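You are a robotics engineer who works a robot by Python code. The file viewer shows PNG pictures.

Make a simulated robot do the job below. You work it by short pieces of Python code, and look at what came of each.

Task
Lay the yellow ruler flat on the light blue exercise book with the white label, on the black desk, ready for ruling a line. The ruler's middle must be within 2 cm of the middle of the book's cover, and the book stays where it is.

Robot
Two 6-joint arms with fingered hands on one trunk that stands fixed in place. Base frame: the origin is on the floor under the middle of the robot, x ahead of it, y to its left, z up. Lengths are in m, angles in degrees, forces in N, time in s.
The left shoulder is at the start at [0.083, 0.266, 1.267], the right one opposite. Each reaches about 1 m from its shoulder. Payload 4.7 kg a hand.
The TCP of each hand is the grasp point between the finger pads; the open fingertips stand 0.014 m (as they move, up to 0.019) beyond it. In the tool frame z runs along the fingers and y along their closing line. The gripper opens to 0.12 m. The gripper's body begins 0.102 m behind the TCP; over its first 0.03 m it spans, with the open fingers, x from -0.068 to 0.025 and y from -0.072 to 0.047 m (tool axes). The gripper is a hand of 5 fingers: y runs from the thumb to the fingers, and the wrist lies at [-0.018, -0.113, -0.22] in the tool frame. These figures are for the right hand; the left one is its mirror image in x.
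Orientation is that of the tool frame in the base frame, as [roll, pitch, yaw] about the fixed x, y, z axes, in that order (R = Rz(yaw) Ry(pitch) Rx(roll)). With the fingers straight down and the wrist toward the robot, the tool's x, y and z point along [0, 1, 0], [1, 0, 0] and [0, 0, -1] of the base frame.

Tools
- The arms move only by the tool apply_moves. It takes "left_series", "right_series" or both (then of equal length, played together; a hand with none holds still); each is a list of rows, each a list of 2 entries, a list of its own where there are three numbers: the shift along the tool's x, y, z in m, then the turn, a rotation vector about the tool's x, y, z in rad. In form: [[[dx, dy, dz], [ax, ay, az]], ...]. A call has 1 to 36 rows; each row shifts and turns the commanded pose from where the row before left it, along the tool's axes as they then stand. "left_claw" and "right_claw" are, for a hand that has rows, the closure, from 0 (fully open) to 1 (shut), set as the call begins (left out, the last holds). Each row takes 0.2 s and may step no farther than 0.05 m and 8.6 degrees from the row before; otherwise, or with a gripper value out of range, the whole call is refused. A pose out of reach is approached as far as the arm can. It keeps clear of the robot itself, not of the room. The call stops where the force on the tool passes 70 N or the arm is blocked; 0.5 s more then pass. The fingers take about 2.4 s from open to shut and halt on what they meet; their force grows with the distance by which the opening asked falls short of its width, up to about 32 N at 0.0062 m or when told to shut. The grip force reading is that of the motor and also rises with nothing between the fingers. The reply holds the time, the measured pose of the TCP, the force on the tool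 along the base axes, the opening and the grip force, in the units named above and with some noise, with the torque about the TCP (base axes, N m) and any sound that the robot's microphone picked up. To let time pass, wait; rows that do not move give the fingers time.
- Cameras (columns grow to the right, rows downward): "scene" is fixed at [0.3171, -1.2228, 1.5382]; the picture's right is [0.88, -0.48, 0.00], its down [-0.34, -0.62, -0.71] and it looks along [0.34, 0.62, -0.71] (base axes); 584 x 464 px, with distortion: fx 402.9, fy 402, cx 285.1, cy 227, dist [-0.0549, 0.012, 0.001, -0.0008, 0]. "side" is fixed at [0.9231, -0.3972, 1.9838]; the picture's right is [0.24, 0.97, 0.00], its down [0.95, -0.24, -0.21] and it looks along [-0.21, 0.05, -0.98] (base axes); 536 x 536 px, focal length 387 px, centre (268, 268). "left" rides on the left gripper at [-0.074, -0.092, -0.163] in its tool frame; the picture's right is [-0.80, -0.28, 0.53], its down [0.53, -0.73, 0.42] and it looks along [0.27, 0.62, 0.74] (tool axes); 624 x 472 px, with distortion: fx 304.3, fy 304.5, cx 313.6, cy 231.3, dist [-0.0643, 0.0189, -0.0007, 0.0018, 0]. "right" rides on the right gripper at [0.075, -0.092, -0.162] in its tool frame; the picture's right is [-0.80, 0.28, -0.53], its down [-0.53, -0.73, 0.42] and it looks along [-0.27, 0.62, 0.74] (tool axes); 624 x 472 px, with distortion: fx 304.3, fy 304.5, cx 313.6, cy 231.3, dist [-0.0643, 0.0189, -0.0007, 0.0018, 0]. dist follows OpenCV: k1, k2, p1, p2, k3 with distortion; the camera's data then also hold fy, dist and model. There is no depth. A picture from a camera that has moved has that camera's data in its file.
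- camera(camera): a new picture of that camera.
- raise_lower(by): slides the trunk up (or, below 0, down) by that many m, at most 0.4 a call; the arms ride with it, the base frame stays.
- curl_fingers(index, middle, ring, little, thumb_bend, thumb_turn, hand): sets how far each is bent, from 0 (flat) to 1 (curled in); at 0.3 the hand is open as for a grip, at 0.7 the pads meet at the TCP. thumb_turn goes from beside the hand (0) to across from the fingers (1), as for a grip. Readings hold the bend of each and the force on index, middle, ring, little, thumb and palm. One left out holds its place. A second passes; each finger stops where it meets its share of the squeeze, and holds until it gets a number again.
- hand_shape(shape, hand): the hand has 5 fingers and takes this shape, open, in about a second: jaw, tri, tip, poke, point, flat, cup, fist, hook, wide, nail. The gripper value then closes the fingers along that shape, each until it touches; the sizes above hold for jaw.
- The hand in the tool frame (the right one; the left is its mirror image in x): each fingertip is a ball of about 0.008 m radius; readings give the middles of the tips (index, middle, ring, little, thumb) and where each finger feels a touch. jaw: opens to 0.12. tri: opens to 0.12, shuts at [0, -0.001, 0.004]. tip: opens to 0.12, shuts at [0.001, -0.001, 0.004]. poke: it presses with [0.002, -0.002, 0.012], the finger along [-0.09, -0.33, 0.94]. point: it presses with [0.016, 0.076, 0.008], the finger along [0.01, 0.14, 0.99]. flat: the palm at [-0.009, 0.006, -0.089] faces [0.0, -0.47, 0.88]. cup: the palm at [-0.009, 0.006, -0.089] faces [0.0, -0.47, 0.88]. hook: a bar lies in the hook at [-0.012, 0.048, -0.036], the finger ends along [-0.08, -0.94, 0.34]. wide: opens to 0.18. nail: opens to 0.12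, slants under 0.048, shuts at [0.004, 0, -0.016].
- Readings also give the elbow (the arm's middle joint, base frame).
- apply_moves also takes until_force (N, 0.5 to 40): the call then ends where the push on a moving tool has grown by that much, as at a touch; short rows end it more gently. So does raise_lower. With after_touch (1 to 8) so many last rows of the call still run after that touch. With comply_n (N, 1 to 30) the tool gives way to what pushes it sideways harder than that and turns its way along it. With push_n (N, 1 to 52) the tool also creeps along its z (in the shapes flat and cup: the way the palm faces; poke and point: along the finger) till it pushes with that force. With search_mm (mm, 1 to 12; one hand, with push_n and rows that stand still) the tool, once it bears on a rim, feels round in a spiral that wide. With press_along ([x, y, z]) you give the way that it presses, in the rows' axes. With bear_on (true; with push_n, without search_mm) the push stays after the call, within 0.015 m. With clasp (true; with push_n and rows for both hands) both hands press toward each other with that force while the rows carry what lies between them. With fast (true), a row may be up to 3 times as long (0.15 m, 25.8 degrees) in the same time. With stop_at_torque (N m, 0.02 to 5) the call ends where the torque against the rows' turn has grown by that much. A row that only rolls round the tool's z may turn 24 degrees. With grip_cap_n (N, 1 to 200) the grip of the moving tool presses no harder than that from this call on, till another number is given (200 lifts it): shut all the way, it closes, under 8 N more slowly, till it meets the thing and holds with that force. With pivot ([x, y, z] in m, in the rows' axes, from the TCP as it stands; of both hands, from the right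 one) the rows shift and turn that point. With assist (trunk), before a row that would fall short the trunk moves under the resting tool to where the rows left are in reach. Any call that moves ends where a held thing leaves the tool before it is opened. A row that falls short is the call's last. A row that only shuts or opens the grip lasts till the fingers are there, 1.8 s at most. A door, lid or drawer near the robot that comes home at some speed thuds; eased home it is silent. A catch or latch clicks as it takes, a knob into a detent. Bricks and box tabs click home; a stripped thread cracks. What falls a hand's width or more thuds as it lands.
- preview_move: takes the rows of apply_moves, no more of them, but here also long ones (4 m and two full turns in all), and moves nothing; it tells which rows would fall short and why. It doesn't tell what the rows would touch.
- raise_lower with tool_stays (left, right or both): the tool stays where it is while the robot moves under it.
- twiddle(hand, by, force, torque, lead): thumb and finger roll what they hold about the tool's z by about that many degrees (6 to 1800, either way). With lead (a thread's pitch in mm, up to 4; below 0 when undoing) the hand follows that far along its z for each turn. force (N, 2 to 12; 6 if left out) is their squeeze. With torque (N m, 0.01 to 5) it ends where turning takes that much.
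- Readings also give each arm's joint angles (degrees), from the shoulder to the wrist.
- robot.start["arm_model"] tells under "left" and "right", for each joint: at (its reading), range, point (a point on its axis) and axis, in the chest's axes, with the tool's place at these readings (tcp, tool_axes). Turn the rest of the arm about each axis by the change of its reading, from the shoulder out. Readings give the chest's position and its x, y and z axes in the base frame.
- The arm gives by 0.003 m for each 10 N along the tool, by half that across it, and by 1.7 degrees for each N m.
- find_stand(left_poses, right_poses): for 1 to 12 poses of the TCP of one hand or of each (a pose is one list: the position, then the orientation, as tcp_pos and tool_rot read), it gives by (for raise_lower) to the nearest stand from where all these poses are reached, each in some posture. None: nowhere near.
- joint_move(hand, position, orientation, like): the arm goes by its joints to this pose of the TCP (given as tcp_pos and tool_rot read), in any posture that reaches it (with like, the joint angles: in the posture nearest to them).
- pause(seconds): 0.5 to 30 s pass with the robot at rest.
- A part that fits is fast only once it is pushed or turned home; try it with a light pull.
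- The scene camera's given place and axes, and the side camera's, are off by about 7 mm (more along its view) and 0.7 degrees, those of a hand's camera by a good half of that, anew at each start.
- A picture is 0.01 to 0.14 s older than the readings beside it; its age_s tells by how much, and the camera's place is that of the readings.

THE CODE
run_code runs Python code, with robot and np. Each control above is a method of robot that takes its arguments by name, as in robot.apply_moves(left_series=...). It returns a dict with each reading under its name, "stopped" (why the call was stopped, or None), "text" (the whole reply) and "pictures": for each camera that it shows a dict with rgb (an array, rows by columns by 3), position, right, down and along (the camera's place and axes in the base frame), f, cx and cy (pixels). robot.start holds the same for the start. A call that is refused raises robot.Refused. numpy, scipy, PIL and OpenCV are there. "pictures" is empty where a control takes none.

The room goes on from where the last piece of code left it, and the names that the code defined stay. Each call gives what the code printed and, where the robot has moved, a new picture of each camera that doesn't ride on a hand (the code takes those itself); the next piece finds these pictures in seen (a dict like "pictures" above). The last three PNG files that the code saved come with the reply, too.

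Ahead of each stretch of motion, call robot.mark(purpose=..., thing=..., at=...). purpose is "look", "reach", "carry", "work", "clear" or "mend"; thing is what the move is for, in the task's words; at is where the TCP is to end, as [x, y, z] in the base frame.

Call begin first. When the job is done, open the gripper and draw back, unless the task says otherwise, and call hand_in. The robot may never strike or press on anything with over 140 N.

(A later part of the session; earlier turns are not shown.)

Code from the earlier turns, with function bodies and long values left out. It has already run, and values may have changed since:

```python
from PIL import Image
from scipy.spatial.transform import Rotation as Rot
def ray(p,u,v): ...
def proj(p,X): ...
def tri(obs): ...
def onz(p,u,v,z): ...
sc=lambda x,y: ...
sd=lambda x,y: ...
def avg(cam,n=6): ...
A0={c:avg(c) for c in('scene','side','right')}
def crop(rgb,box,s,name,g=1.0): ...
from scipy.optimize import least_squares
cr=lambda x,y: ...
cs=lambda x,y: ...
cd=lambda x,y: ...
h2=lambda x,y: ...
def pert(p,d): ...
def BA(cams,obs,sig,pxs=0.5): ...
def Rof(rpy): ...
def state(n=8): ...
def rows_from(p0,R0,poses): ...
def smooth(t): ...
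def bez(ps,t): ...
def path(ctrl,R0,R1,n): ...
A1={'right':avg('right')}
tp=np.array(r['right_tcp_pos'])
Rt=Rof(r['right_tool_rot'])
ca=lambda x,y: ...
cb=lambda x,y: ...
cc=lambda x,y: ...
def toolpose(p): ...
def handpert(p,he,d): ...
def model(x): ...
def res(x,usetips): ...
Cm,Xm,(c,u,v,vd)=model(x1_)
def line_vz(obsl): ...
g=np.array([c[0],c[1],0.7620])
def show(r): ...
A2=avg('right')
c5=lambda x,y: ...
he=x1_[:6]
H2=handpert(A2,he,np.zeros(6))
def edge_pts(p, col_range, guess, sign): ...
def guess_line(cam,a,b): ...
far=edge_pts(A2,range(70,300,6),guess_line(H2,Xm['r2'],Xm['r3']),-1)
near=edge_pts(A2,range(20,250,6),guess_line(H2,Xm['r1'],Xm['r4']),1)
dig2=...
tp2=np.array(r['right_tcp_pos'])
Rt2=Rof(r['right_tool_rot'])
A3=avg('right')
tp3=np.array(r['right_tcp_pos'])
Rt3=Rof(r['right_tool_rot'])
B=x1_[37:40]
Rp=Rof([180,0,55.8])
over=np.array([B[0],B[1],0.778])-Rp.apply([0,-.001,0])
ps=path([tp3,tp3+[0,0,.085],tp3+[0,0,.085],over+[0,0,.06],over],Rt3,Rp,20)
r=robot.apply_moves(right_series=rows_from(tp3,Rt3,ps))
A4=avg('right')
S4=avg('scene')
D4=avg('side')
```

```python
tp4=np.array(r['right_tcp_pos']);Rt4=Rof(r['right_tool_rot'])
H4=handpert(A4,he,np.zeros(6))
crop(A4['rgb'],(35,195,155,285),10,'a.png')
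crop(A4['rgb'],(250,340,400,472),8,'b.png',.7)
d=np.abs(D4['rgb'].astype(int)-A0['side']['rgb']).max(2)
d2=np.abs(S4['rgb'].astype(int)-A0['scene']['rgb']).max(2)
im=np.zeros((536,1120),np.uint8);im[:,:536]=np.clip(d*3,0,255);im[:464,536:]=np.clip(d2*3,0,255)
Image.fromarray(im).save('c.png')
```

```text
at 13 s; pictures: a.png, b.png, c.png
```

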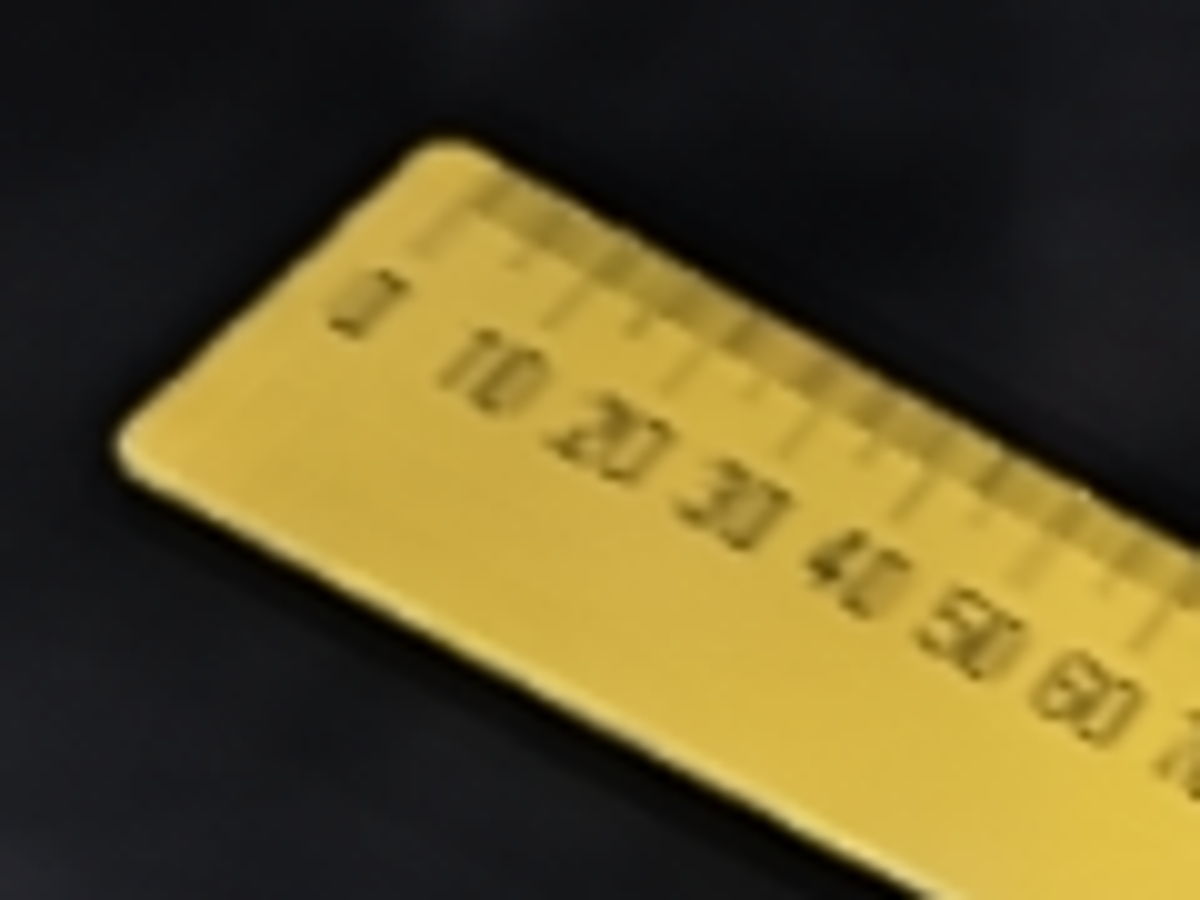

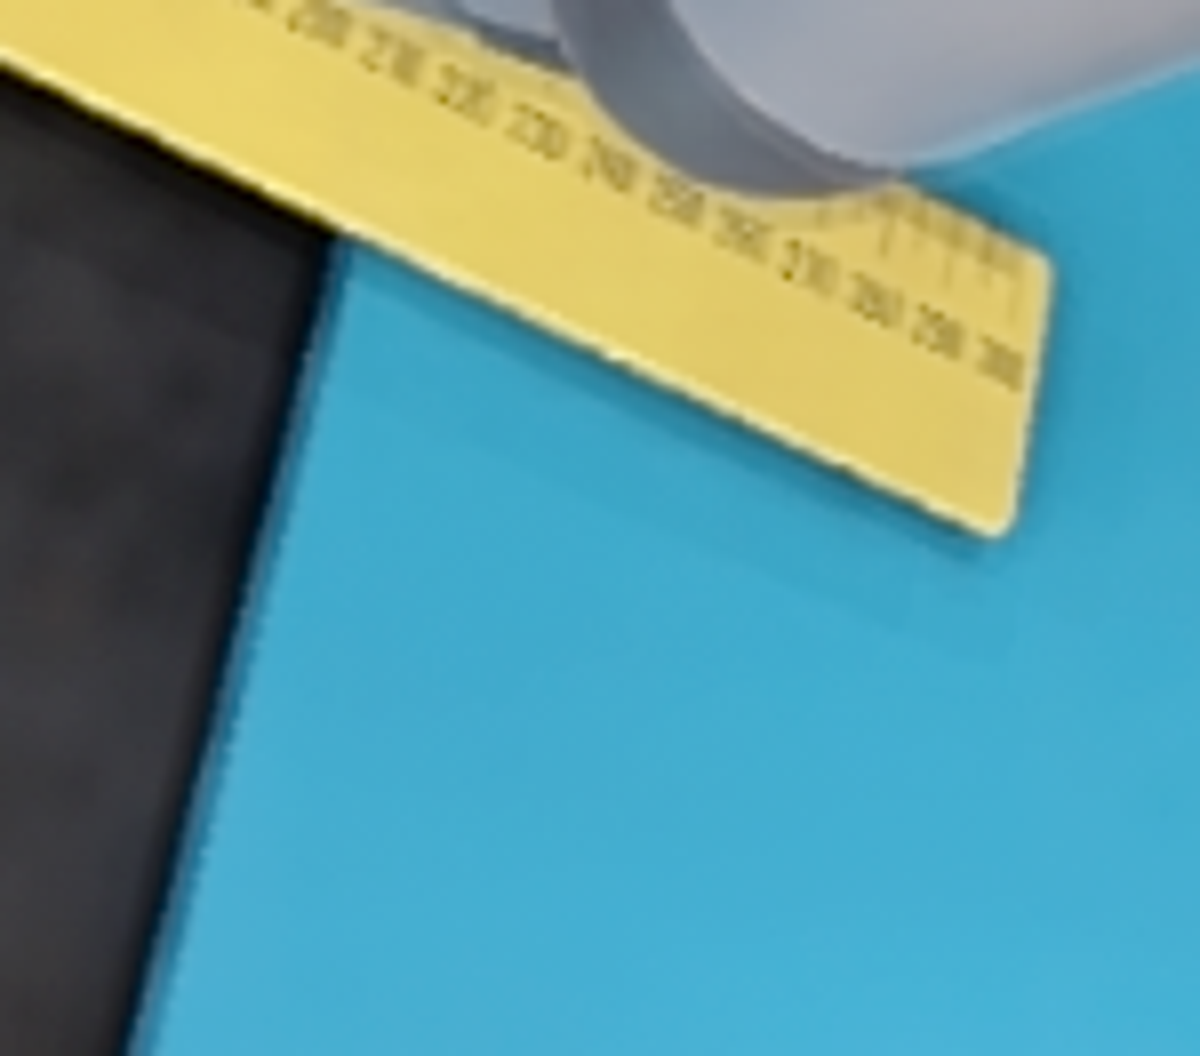

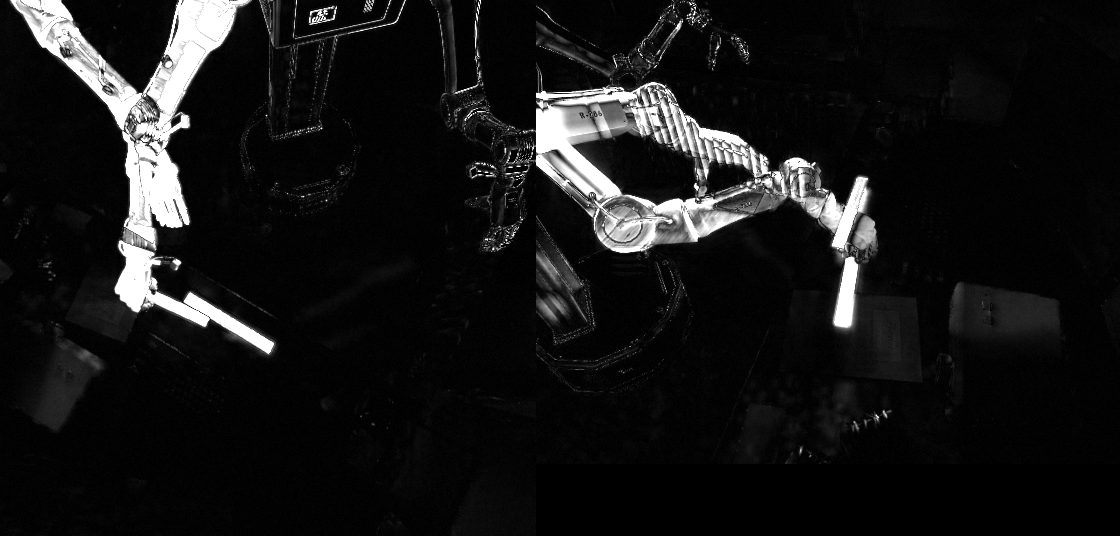

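```python
ca=lambda x,y:(35+x/10-.5,195+y/10-.5)
cb=lambda x,y:(250+x/8-.5,340+y/8-.5)
s4=lambda x,y:(220+x/4-.5,170+y/4-.5)
d4=lambda x,y:(20+x/4-.5,210+y/4-.5)
L,W,VD=x1_[34:37]
def rframe(y):
    R=Rot.from_euler('ZY',[y[3],y[4]]);return y[:3],R.apply([1,0,0]),R.apply([0,-1,0])
def rpt(y,a,b):
    c_,u_,v_=rframe(y);return c_+u_*a+v_*b
O=[(H4,L/2,W/2,ca(445,122)),(H4,L/2,-W/2,ca(97,455)),(H4,-L/2,-W/2,cb(1010,552)),(H4,-L/2,W/2,cb(1056,258))]
for dd,q in {0:ca(368,303),10:ca(495,372),20:ca(612,440),30:ca(735,505),40:ca(858,573),50:ca(972,635),60:ca(1088,698),210:cb(392,60),220:cb(465,96),230:cb(538,133),240:cb(610,166),250:cb(677,203),260:cb(742,236),270:cb(808,269),280:cb(875,301),290:cb(938,333),300:cb(1000,364)}.items():
    O.append((H4,(150-dd)/1000,VD,q))
O2=[(Cm['scene'],-L/2,-W/2,s4(311,617)),(Cm['scene'],-L/2,W/2,s4(374,626)),(Cm['side'],L/2,-W/2,d4(763,429)),(Cm['side'],L/2,W/2,d4(743,471))]
f=lambda y:np.concatenate([proj(cm,rpt(y,a,b))[0]-q for cm,a,b,q in O+O2])
s=least_squares(f,[.7,-.69,.74,.9,0.02]);y=s.x
print(y[:3].round(4),np.degrees(y[3:]).round(2),s.fun.round(1))
print('ends',rpt(y,L/2,0).round(4),rpt(y,-L/2,0).round(4))
ub=np.array([np.cos(x1_[40]),np.sin(x1_[40]),0]);vb=np.array([ub[1],-ub[0],0])
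for q in[cb(352,245),cb(255,660),cb(153,1050)]:
    print('book edge',((onz(H4,*q,B[2])-B)@ub).round(4))
print('from book centre',(y[:3]-B)@ub,(y[:3]-B)@vb)
Rg2=Rof([180,0,np.degrees(y[3])])
print(robot.preview_move(right_series=rows_from(tp4,Rt4,[(y[:3]+[0,0,.04],Rg2),(y[:3],Rg2),(y[:3]+[0,0,.02],Rg2),(B+[0,0,.02],Rp),(B,Rp)]))['text'])
```

```text
[ 0.6868 -0.6856  0.7413] [51.24  2.  ] [ 0.6  0.  -0.5  0.  -0.1 -0.2  0.1 -0.2  0.2  0.1 -0.2  0.   0.3 -0.1
  0.   0.1 -0.4 -0.2 -0.1  0.  -0.1  0.1  0.1 -0.3  0.  -0.1 -0.2 -0.2
 -0.4  0.1 -0.2 -0.1  0.1  0.   0.2  0.1 -0.1  0.1  0.   0.1  0.1  0.2
  0.1 -0.3 -0.2 -0.2 -1.2 -0.4 -1.2 -0.8]
ends [ 0.7843 -0.5642  0.7359] [ 0.5893 -0.807   0.7468]
book edge 0.103
book edge 0.1021
book edge 0.1025
from book centre 0.16554968619254942 -0.012366444822290832
every row is in reach
right fingertips at the last pose, as now bent (base frame): [[0.621, -0.827, 0.735], [0.608, -0.844, 0.735], [0.582, -0.849, 0.806], [0.573, -0.858, 0.813], [0.594, -0.821, 0.736]]
at 13 s; pictures: scene, side
```

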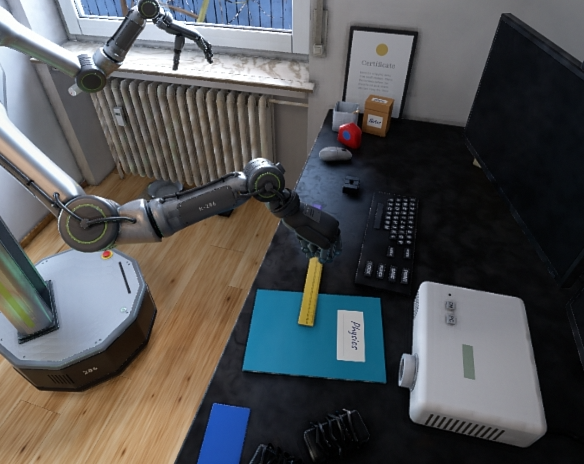

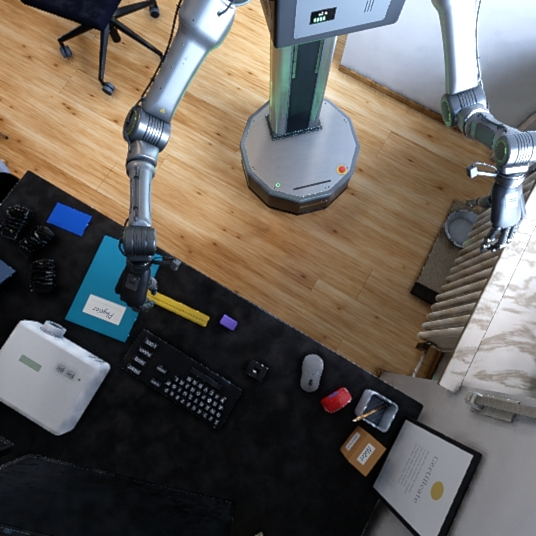

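```python
pre2=np.array([y[0],y[1],0.775])-Rg2.apply([0.002,0,0])
robot.mark(purpose='mend',thing='yellow ruler',at=[float(pre2[0]),float(pre2[1]),0.746])
r=robot.hand_shape(shape='nail',hand='right')
print(r['right_fingertips'],r['right_grip_width'],r['right_tcp_pos'])
tp4=(tp4+np.array(r['right_tcp_pos']))/2
ps=path([tp4,[pre2[0],pre2[1],.805],pre2],Rt4,Rg2,7)
r=robot.apply_moves(right_series=rows_from(tp4,Rt4,ps),right_claw=0.615)
show(r)
A5=avg('right');S5=avg('scene')
Image.fromarray(A5['rgb']).resize((1248,944),Image.BICUBIC).save('a.png')
crop(A5['rgb'],(200,190,400,400),5,'b.png',.7)
crop(S5['rgb'],(270,205,360,305),10,'c.png',.6)
```

```text
[[0.0018, 0.0658, 0.0037], [-0.0101, -0.0066, -0.0517], [-0.03, -0.0087, -0.0652], [-0.043, -0.0098, -0.0724], [0.001, -0.0647, 0.0038]] 0.1153 [0.682, -0.698, 0.8296]
None 15.5
right_tcp_pos [0.685, -0.686, 0.7758]
right_tool_rot [179.9, 0.1, 51.5]
right_ft_force [0.0, -0.1, 0.4]
right_torque [0.03, -0.03, -0.04]
right_grip_width 0.0481
right_finger_force 0.1
right_shape nail
right_bend [0.64, 0.93, 0.95, 0.96, 0.43, 1.0]
right_finger forces [0.0, 0.1, 0.1, 0.0, 0.0, 0.1]
right_fingertips [[0.0015, 0.0323, -0.0157], [-0.0098, -0.0041, -0.0562], [-0.03, -0.0087, -0.0652], [-0.043, -0.0098, -0.0724], [0.0018, -0.0328, -0.0152]]
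right_joint angles [23.8, 44.0, 0.0, 64.7, 22.4, -61.6, 32.4]
right_elbow [0.2635, -0.5478, 1.0003]
right joints allow a turn about the tool's z of [70.0, -60.0]
at 15 s; pictures: scene, side, a.png, b.png, c.png
```

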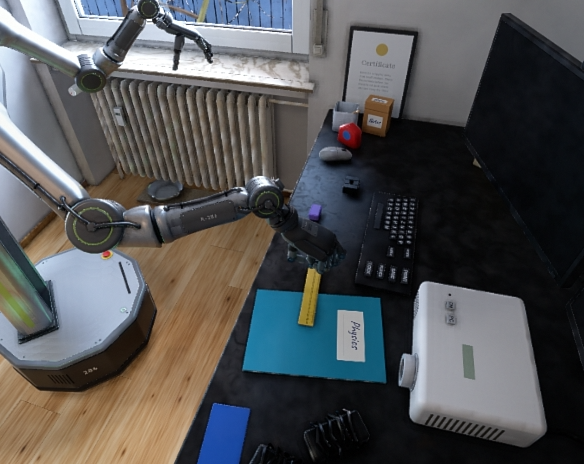

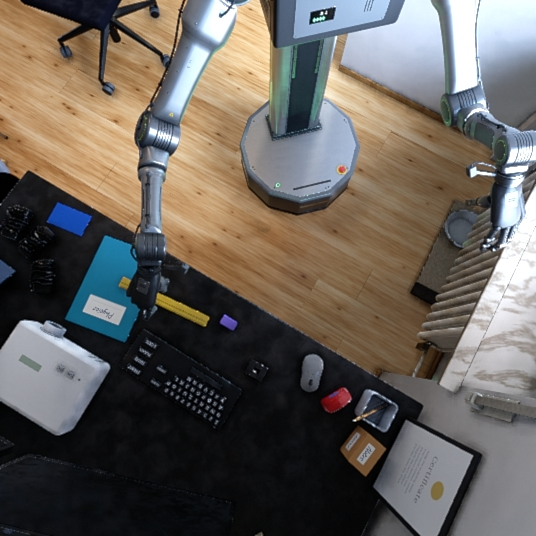

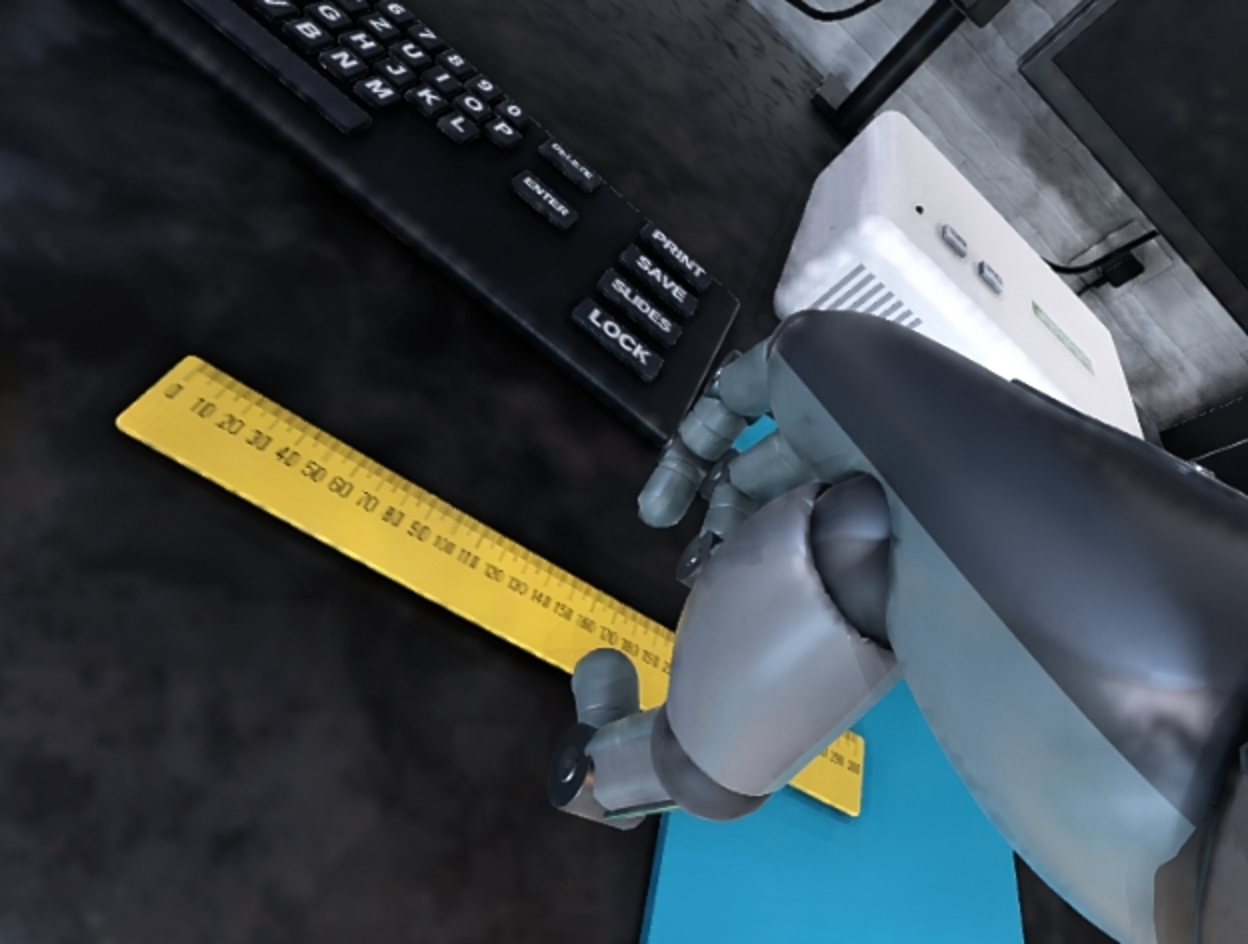

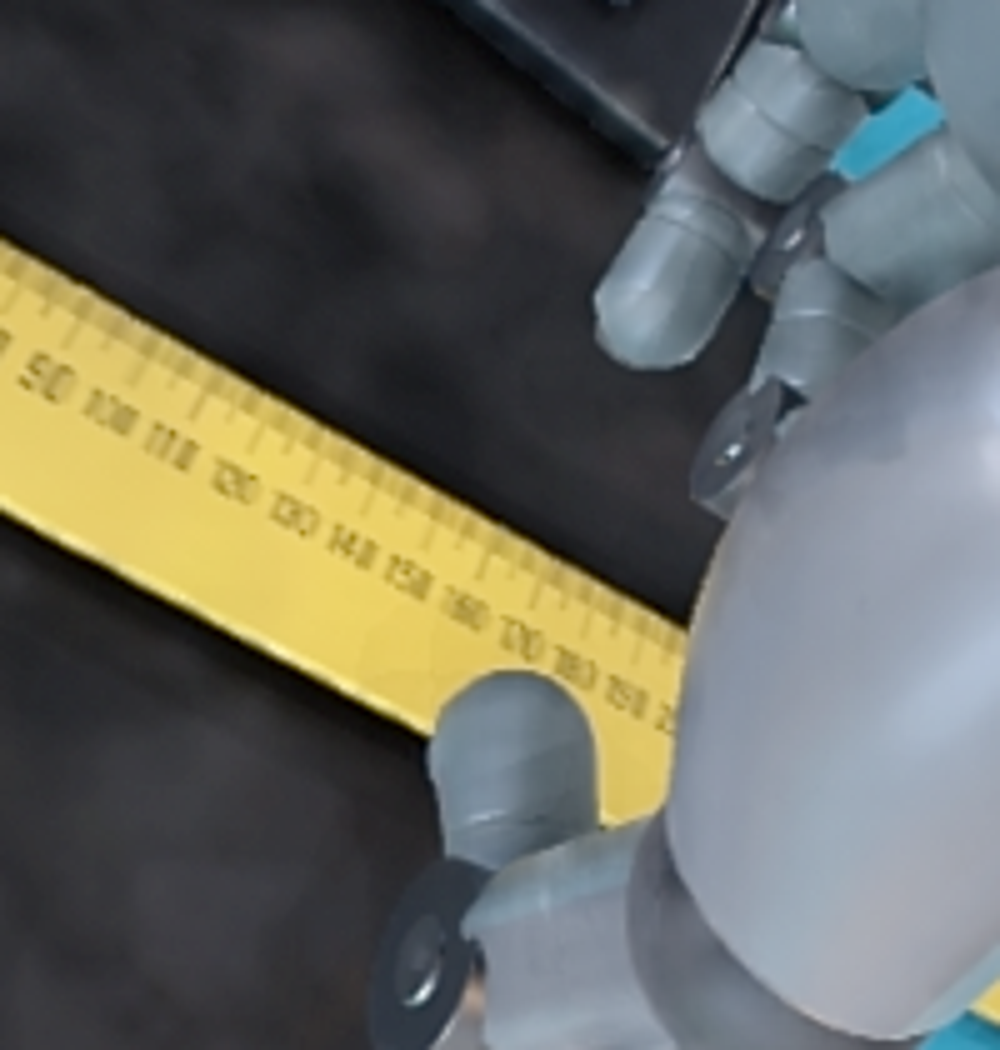

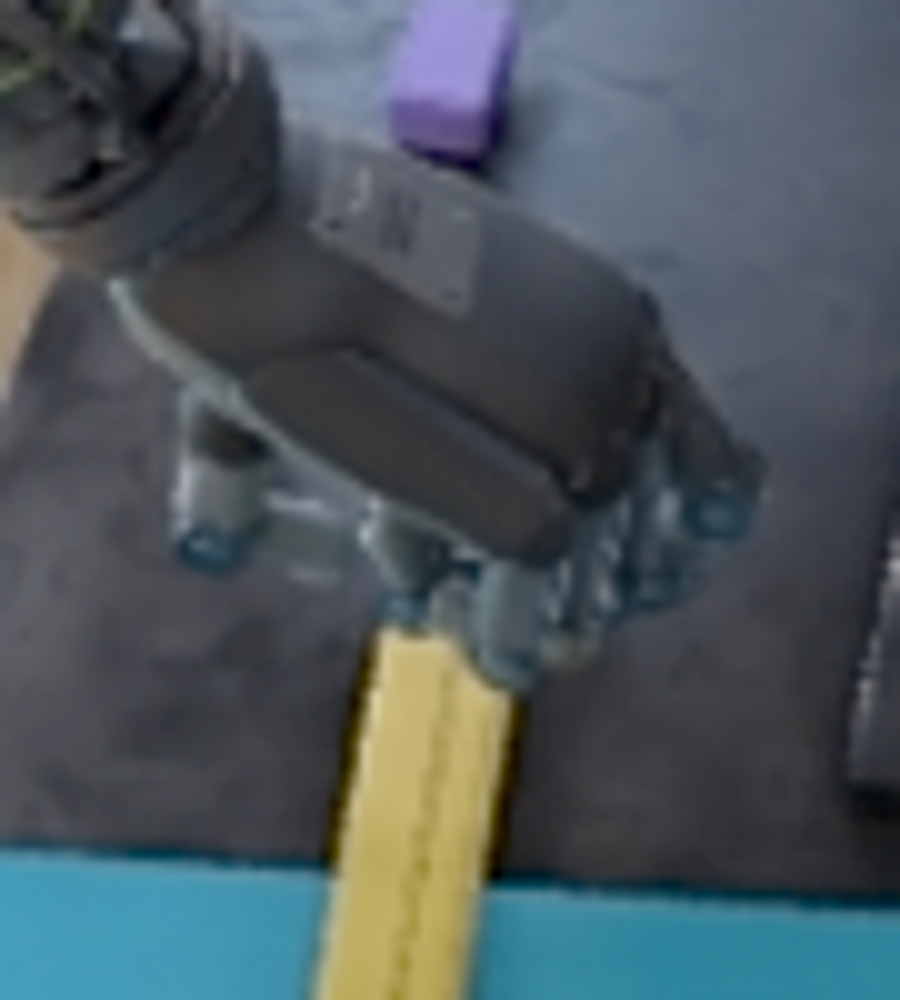

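```python
tp5=np.array(r['right_tcp_pos']);Rt5=Rof(r['right_tool_rot']);H5=handpert(A5,he,np.zeros(6))
c_,u_,v_=rframe(y)
for dd,q in {90:c5(48,378),100:c5(110,412),120:c5(235,481),130:c5(294,516),140:c5(352,548),150:c5(407,578),160:c5(464,610),170:c5(520,640),180:c5(575,669)}.items():
    X_=rpt(y,(150-dd)/1000,VD);e=onz(H5,*q,X_[2])-X_;print(dd,(e@u_*1000).round(1),(e@v_*1000).round(1))
print('ruler centre in tool',Rt5.inv().apply(c_-tp5))
print('keyboard corner in tool',Rt5.inv().apply(onz(H5,*c5(665,165),.745)-tp5))
mid=(np.array(r['right_fingertips'][0])+r['right_fingertips'][4])/2;print(mid)
```

```text
90 0.5 -0.7
100 0.8 -0.6
120 0.5 -0.5
130 0.5 -0.8
140 0.7 -0.8
150 1.1 -0.8
160 1.0 -0.9
170 1.0 -0.9
180 0.9 -0.7
ruler centre in tool [0.00150911 0.00108288 0.03445022]
keyboard corner in tool [-0.01347962  0.09732341  0.03099348]
[ 0.00165 -0.00025 -0.01545]
at 15 s; pictures: none, as the robot has not moved
```

```python
robot.mark(purpose='mend',thing='yellow ruler',at=[float(tp5[0]),float(tp5[1]),0.727])
rows=[[[.0003,.0003,.012],[0,0,0]],[[.0003,.0003,.014],[0,0,0]],[[0,0,.010],[0,0,0]],[[0,0,.004],[0,0,0]]]+[[[0,0,.002],[0,0,0]]]*8
r=robot.apply_moves(right_series=rows,until_force=2.5)
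show(r)
A6=avg('right');S6=avg('scene')
Image.fromarray(A6['rgb']).resize((1248,944),Image.BICUBIC).save('a.png')
crop(A6['rgb'],(220,210,400,410),5,'b.png',.7)
crop(S6['rgb'],(270,215,360,315),10,'c.png',.6)
```

```text
stopped in row 10 (right hand): the force on the tool changed by as much as was asked; the commanded pose now lies on the row's line, as far along as the tool got 18.8
right_tcp_pos [0.6869, -0.6887, 0.7286]
right_tool_rot [179.8, 0.0, 51.5]
right_ft_force [0.4, 0.6, 0.8]
right_torque [0.0, -0.05, -0.01]
right_grip_width 0.0458
right_finger_force 0.0
right_shape nail
right_bend [0.64, 0.93, 0.95, 0.96, 0.44, 1.0]
right_finger forces [1.6, 0.1, 0.0, 0.0, 0.1, 0.1]
right_fingertips [[0.0015, 0.0323, -0.0157], [-0.0098, -0.0041, -0.0562], [-0.03, -0.0087, -0.0652], [-0.043, -0.0098, -0.0724], [0.001, -0.0321, -0.016]]
right_touch [[0.0062, 0.0283, -0.0062], None, None, None, None]
right_joint angles [24.6, 41.0, 0.0, 57.1, 20.5, -54.6, 30.7]
right_elbow [0.2722, -0.5324, 0.9906]
right joints allow a turn about the tool's z of [60.0, -50.0]
> stopped in row 10 (right hand): the force on the tool changed by as much as was asked; the commanded pose now lies on the row's line, as far along as the tool got
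at 19 s; pictures: scene, side, a.png, b.png, c.png
```

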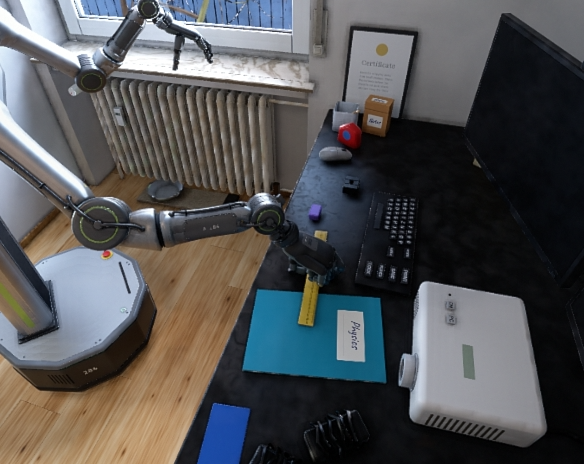

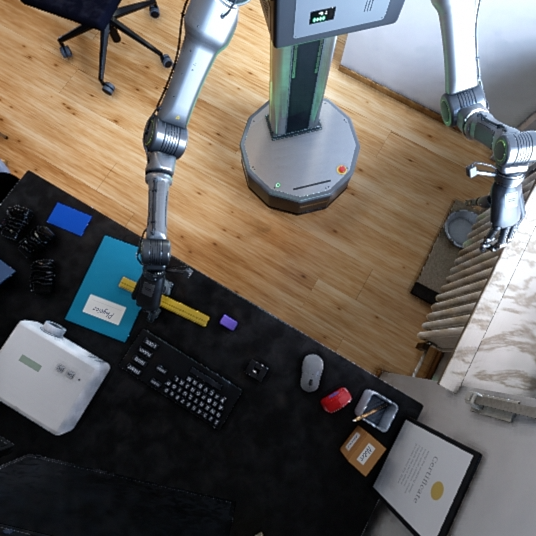

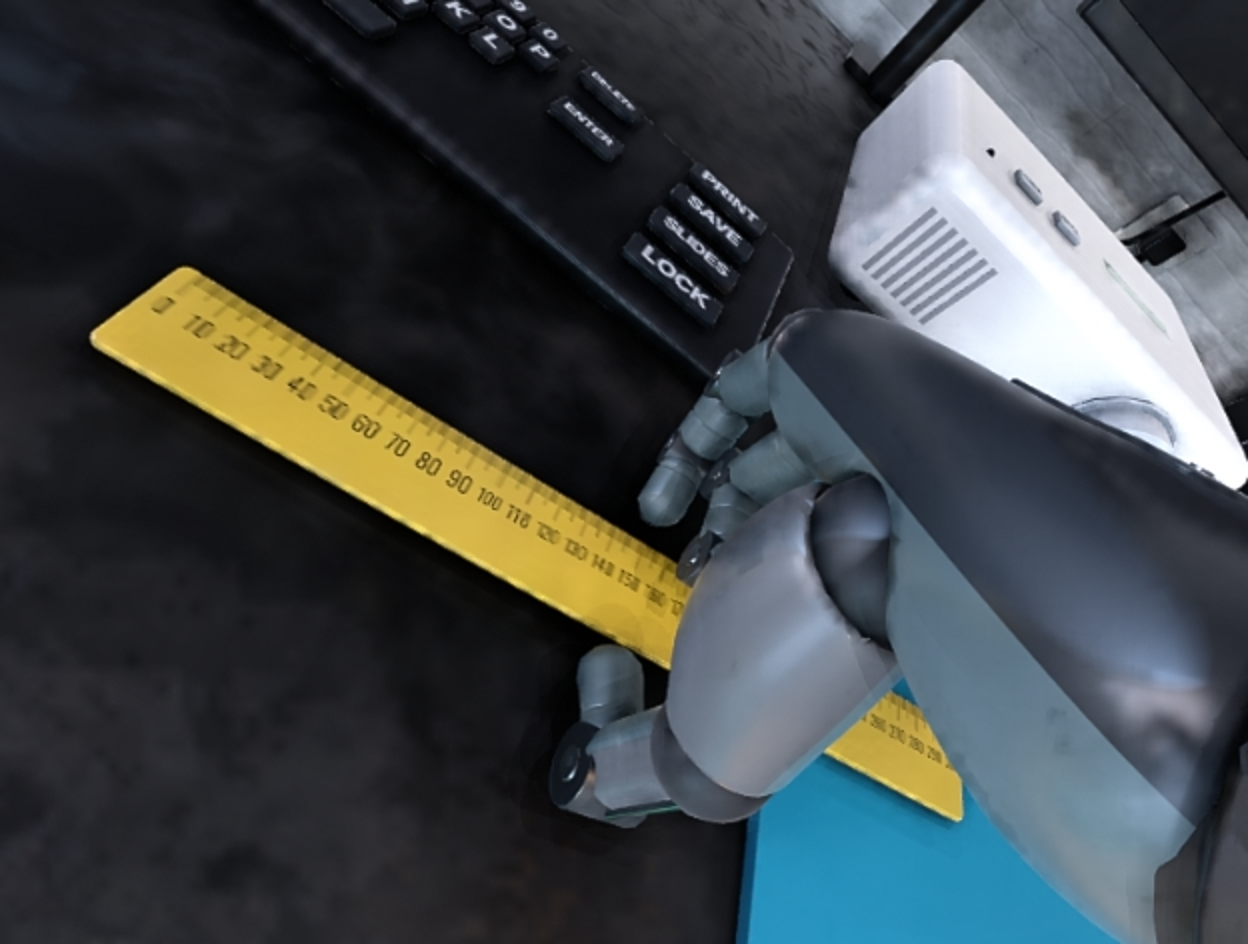

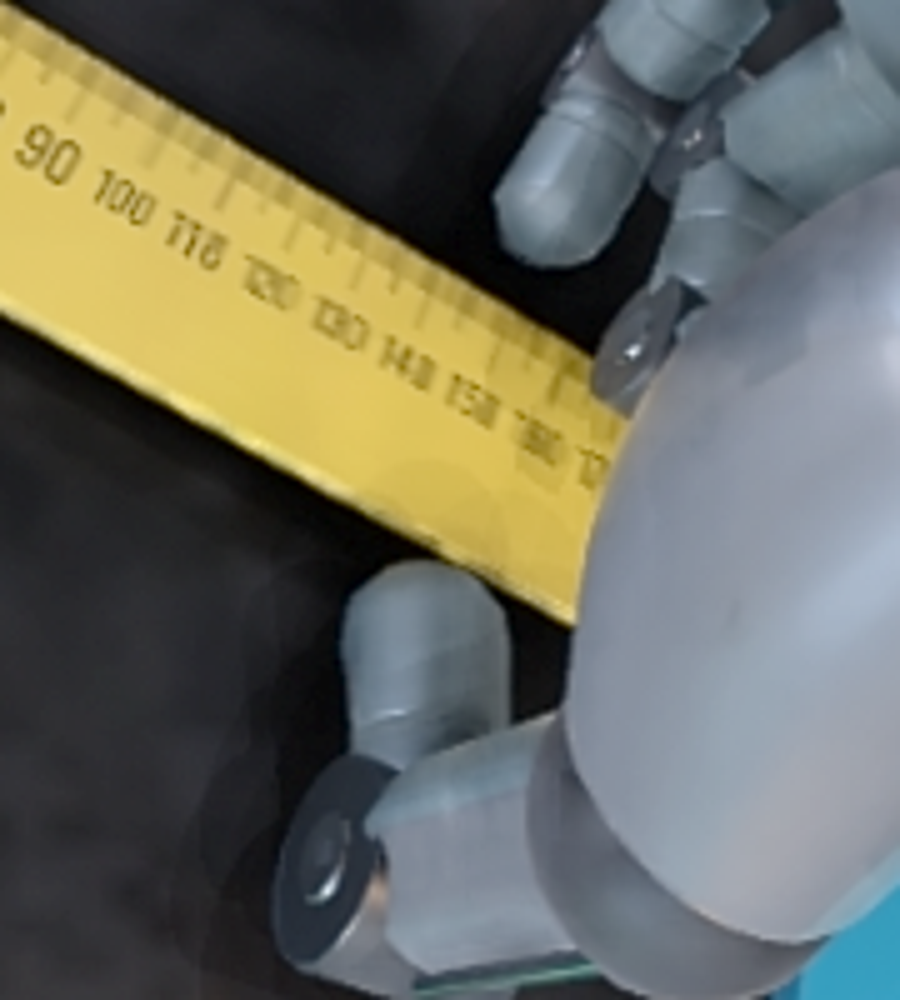

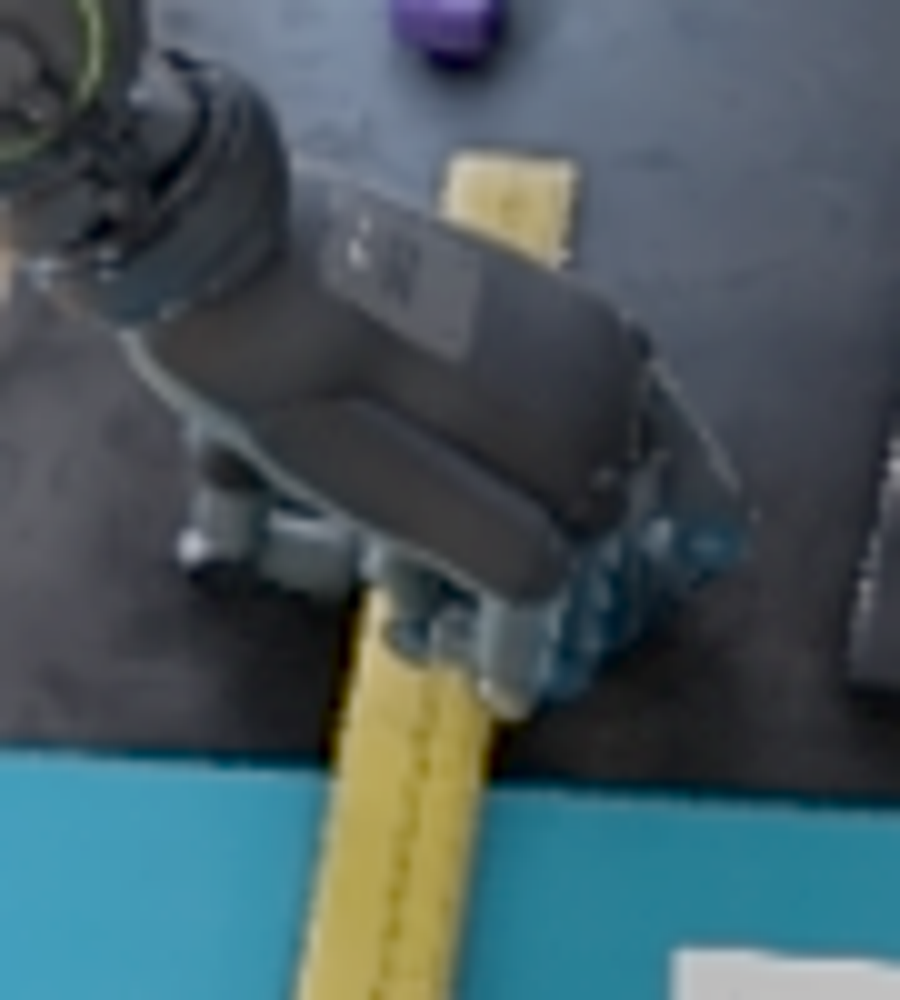

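```python
robot.mark(purpose='mend',thing='yellow ruler',at=[0.687,-0.688,0.728])
r=robot.apply_moves(right_series=[[[0,0,0],[0,0,0]]],right_claw=1.0,grip_cap_n=5,push_n=3)
show(r)
A7=avg('right');S7=avg('scene')
Image.fromarray(A7['rgb']).resize((1248,944),Image.BICUBIC).save('a.png')
crop(A7['rgb'],(220,210,400,410),5,'b.png',.7)
```

```text
None 20.5
right_tcp_pos [0.6867, -0.6882, 0.7284]
right_tool_rot [179.8, 0.0, 51.5]
right_ft_force [-1.2, 1.7, 3.8]
right_torque [-0.03, -0.04, -0.01]
right_grip_width 0.0285
right_finger_force 5.1
right_shape nail
right_bend [0.71, 0.99, 0.99, 1.0, 0.48, 1.0]
right_finger forces [6.7, 0.0, 0.0, 0.1, 6.2, 0.0]
right_fingertips [[0.0032, 0.0217, -0.0154], [-0.0102, -0.0036, -0.0659], [-0.0291, -0.0082, -0.0731], [-0.0435, -0.0085, -0.0809], [0.0023, -0.0242, -0.0169]]
right_touch [[0.0034, 0.0168, -0.0122], None, None, None, [0.0017, -0.0178, -0.0139]]
right_joint angles [24.7, 40.9, 0.0, 56.9, 20.5, -54.5, 30.6]
right_elbow [0.2709, -0.5305, 0.9891]
right joints allow a turn about the tool's z of [60.0, -50.0]
at 21 s; pictures: scene, side, a.png, b.png
```

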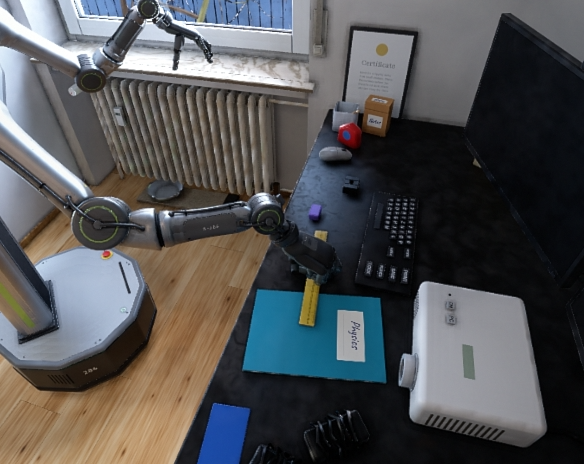

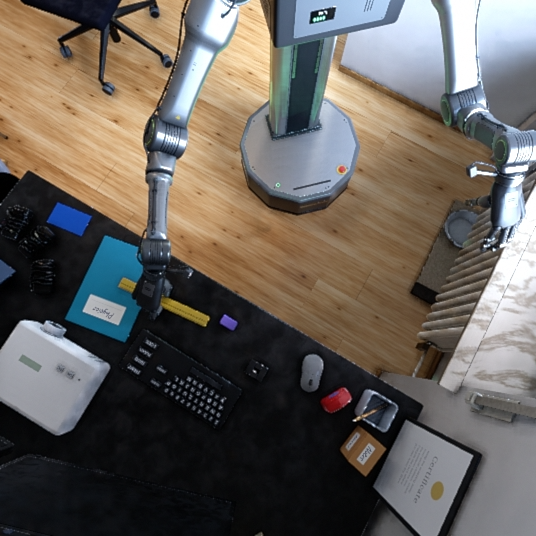

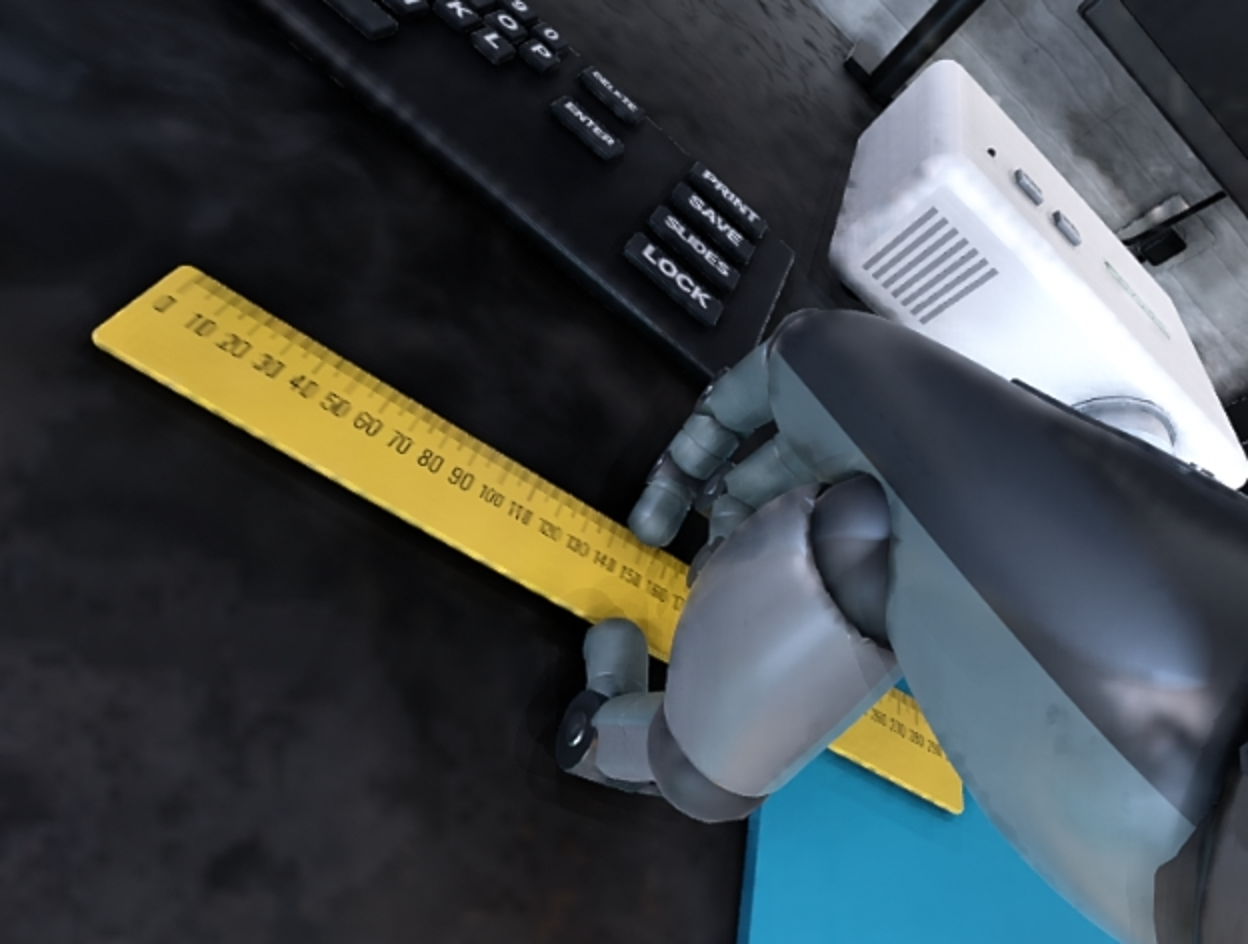

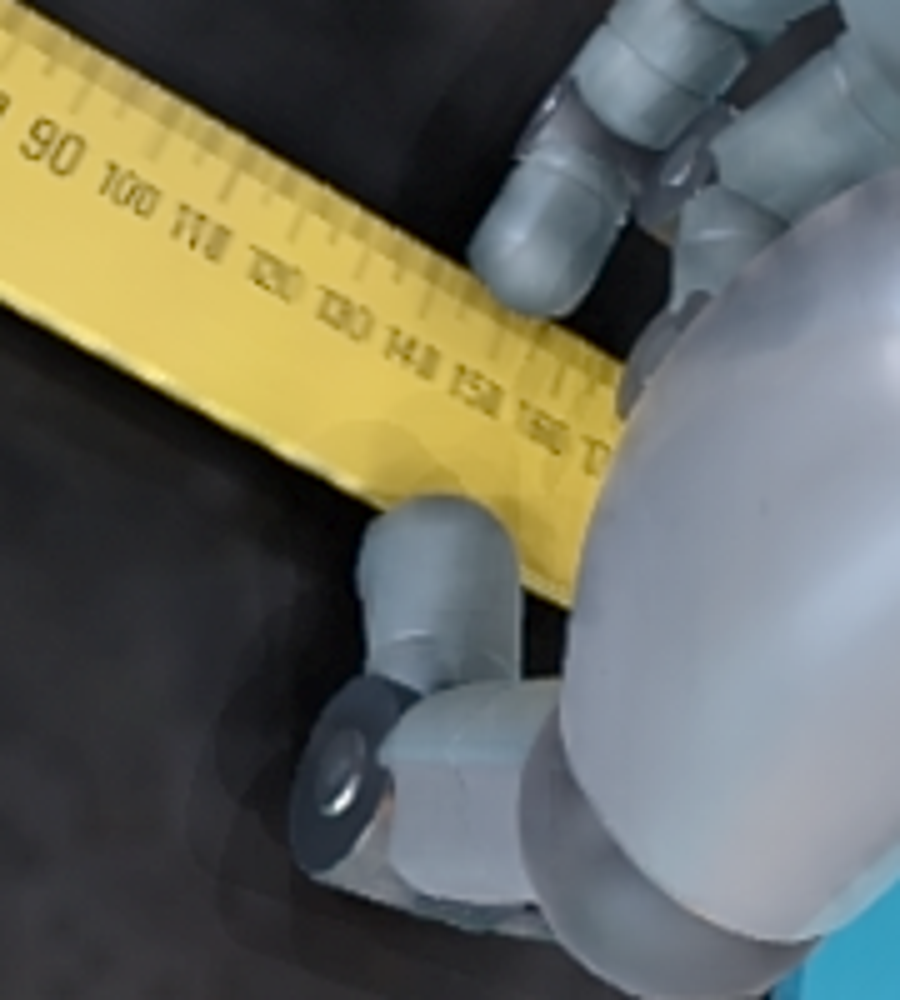

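```python
tp7=np.array(r['right_tcp_pos']);Rt7=Rof(r['right_tool_rot'])
Rp2=Rof([180,0,55.8])*Rot.from_rotvec([0,np.radians(1.5),0])
end=np.array([B[0],B[1],0])-ub*.001-Rof([180,0,55.8]).apply([.003,-.0005,0]);end[2]=0.7405
robot.mark(purpose='carry',thing='yellow ruler',at=[float(end[0]),float(end[1]),0.735])
up=tp7+[0,0,.011]
ps=[(tp7+[0,0,.005],Rt7),(up,Rt7)]+path([up,up+[0,0,.006],end+[0,0,.004],end],Rt7,Rp2,13)
r=robot.apply_moves(right_series=rows_from(tp7,Rt7,ps))
show(r)
A8=avg('right');S8=avg('scene');D8=avg('side')
Image.fromarray(A8['rgb']).resize((1248,944),Image.BICUBIC).save('a.png')
crop(S8['rgb'],(220,220,420,440),5,'b.png',.7)
crop(D8['rgb'],(20,210,220,380),5,'c.png',.7)
```

```text
None 24.6
right_tcp_pos [0.6005, -0.8312, 0.7381]
right_tool_rot [-179.8, -1.3, 55.4]
right_ft_force [0.9, -0.4, 0.1]
right_torque [0.01, 0.01, -0.02]
right_grip_width 0.0266
right_finger_force 5.0
right_shape nail
right_bend [0.72, 0.99, 1.0, 1.0, 0.48, 1.0]
right_finger forces [4.6, 0.0, 0.0, 0.0, 4.9, 0.0]
right_fingertips [[0.003, 0.0199, -0.0163], [-0.0098, -0.0032, -0.0673], [-0.0296, -0.0059, -0.0763], [-0.0435, -0.0075, -0.0822], [0.0025, -0.0243, -0.0149]]
right_touch [[0.0029, 0.0148, -0.0131], None, None, None, [0.0, -0.019, -0.0068]]
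right_joint angles [21.4, 53.1, 0.0, 41.5, 49.6, -42.6, 4.1]
right_elbow [0.2347, -0.596, 1.0415]
right joints allow a turn about the tool's z of [60.0, -10.0]
at 25 s; pictures: scene, side, a.png, b.png, c.png
```

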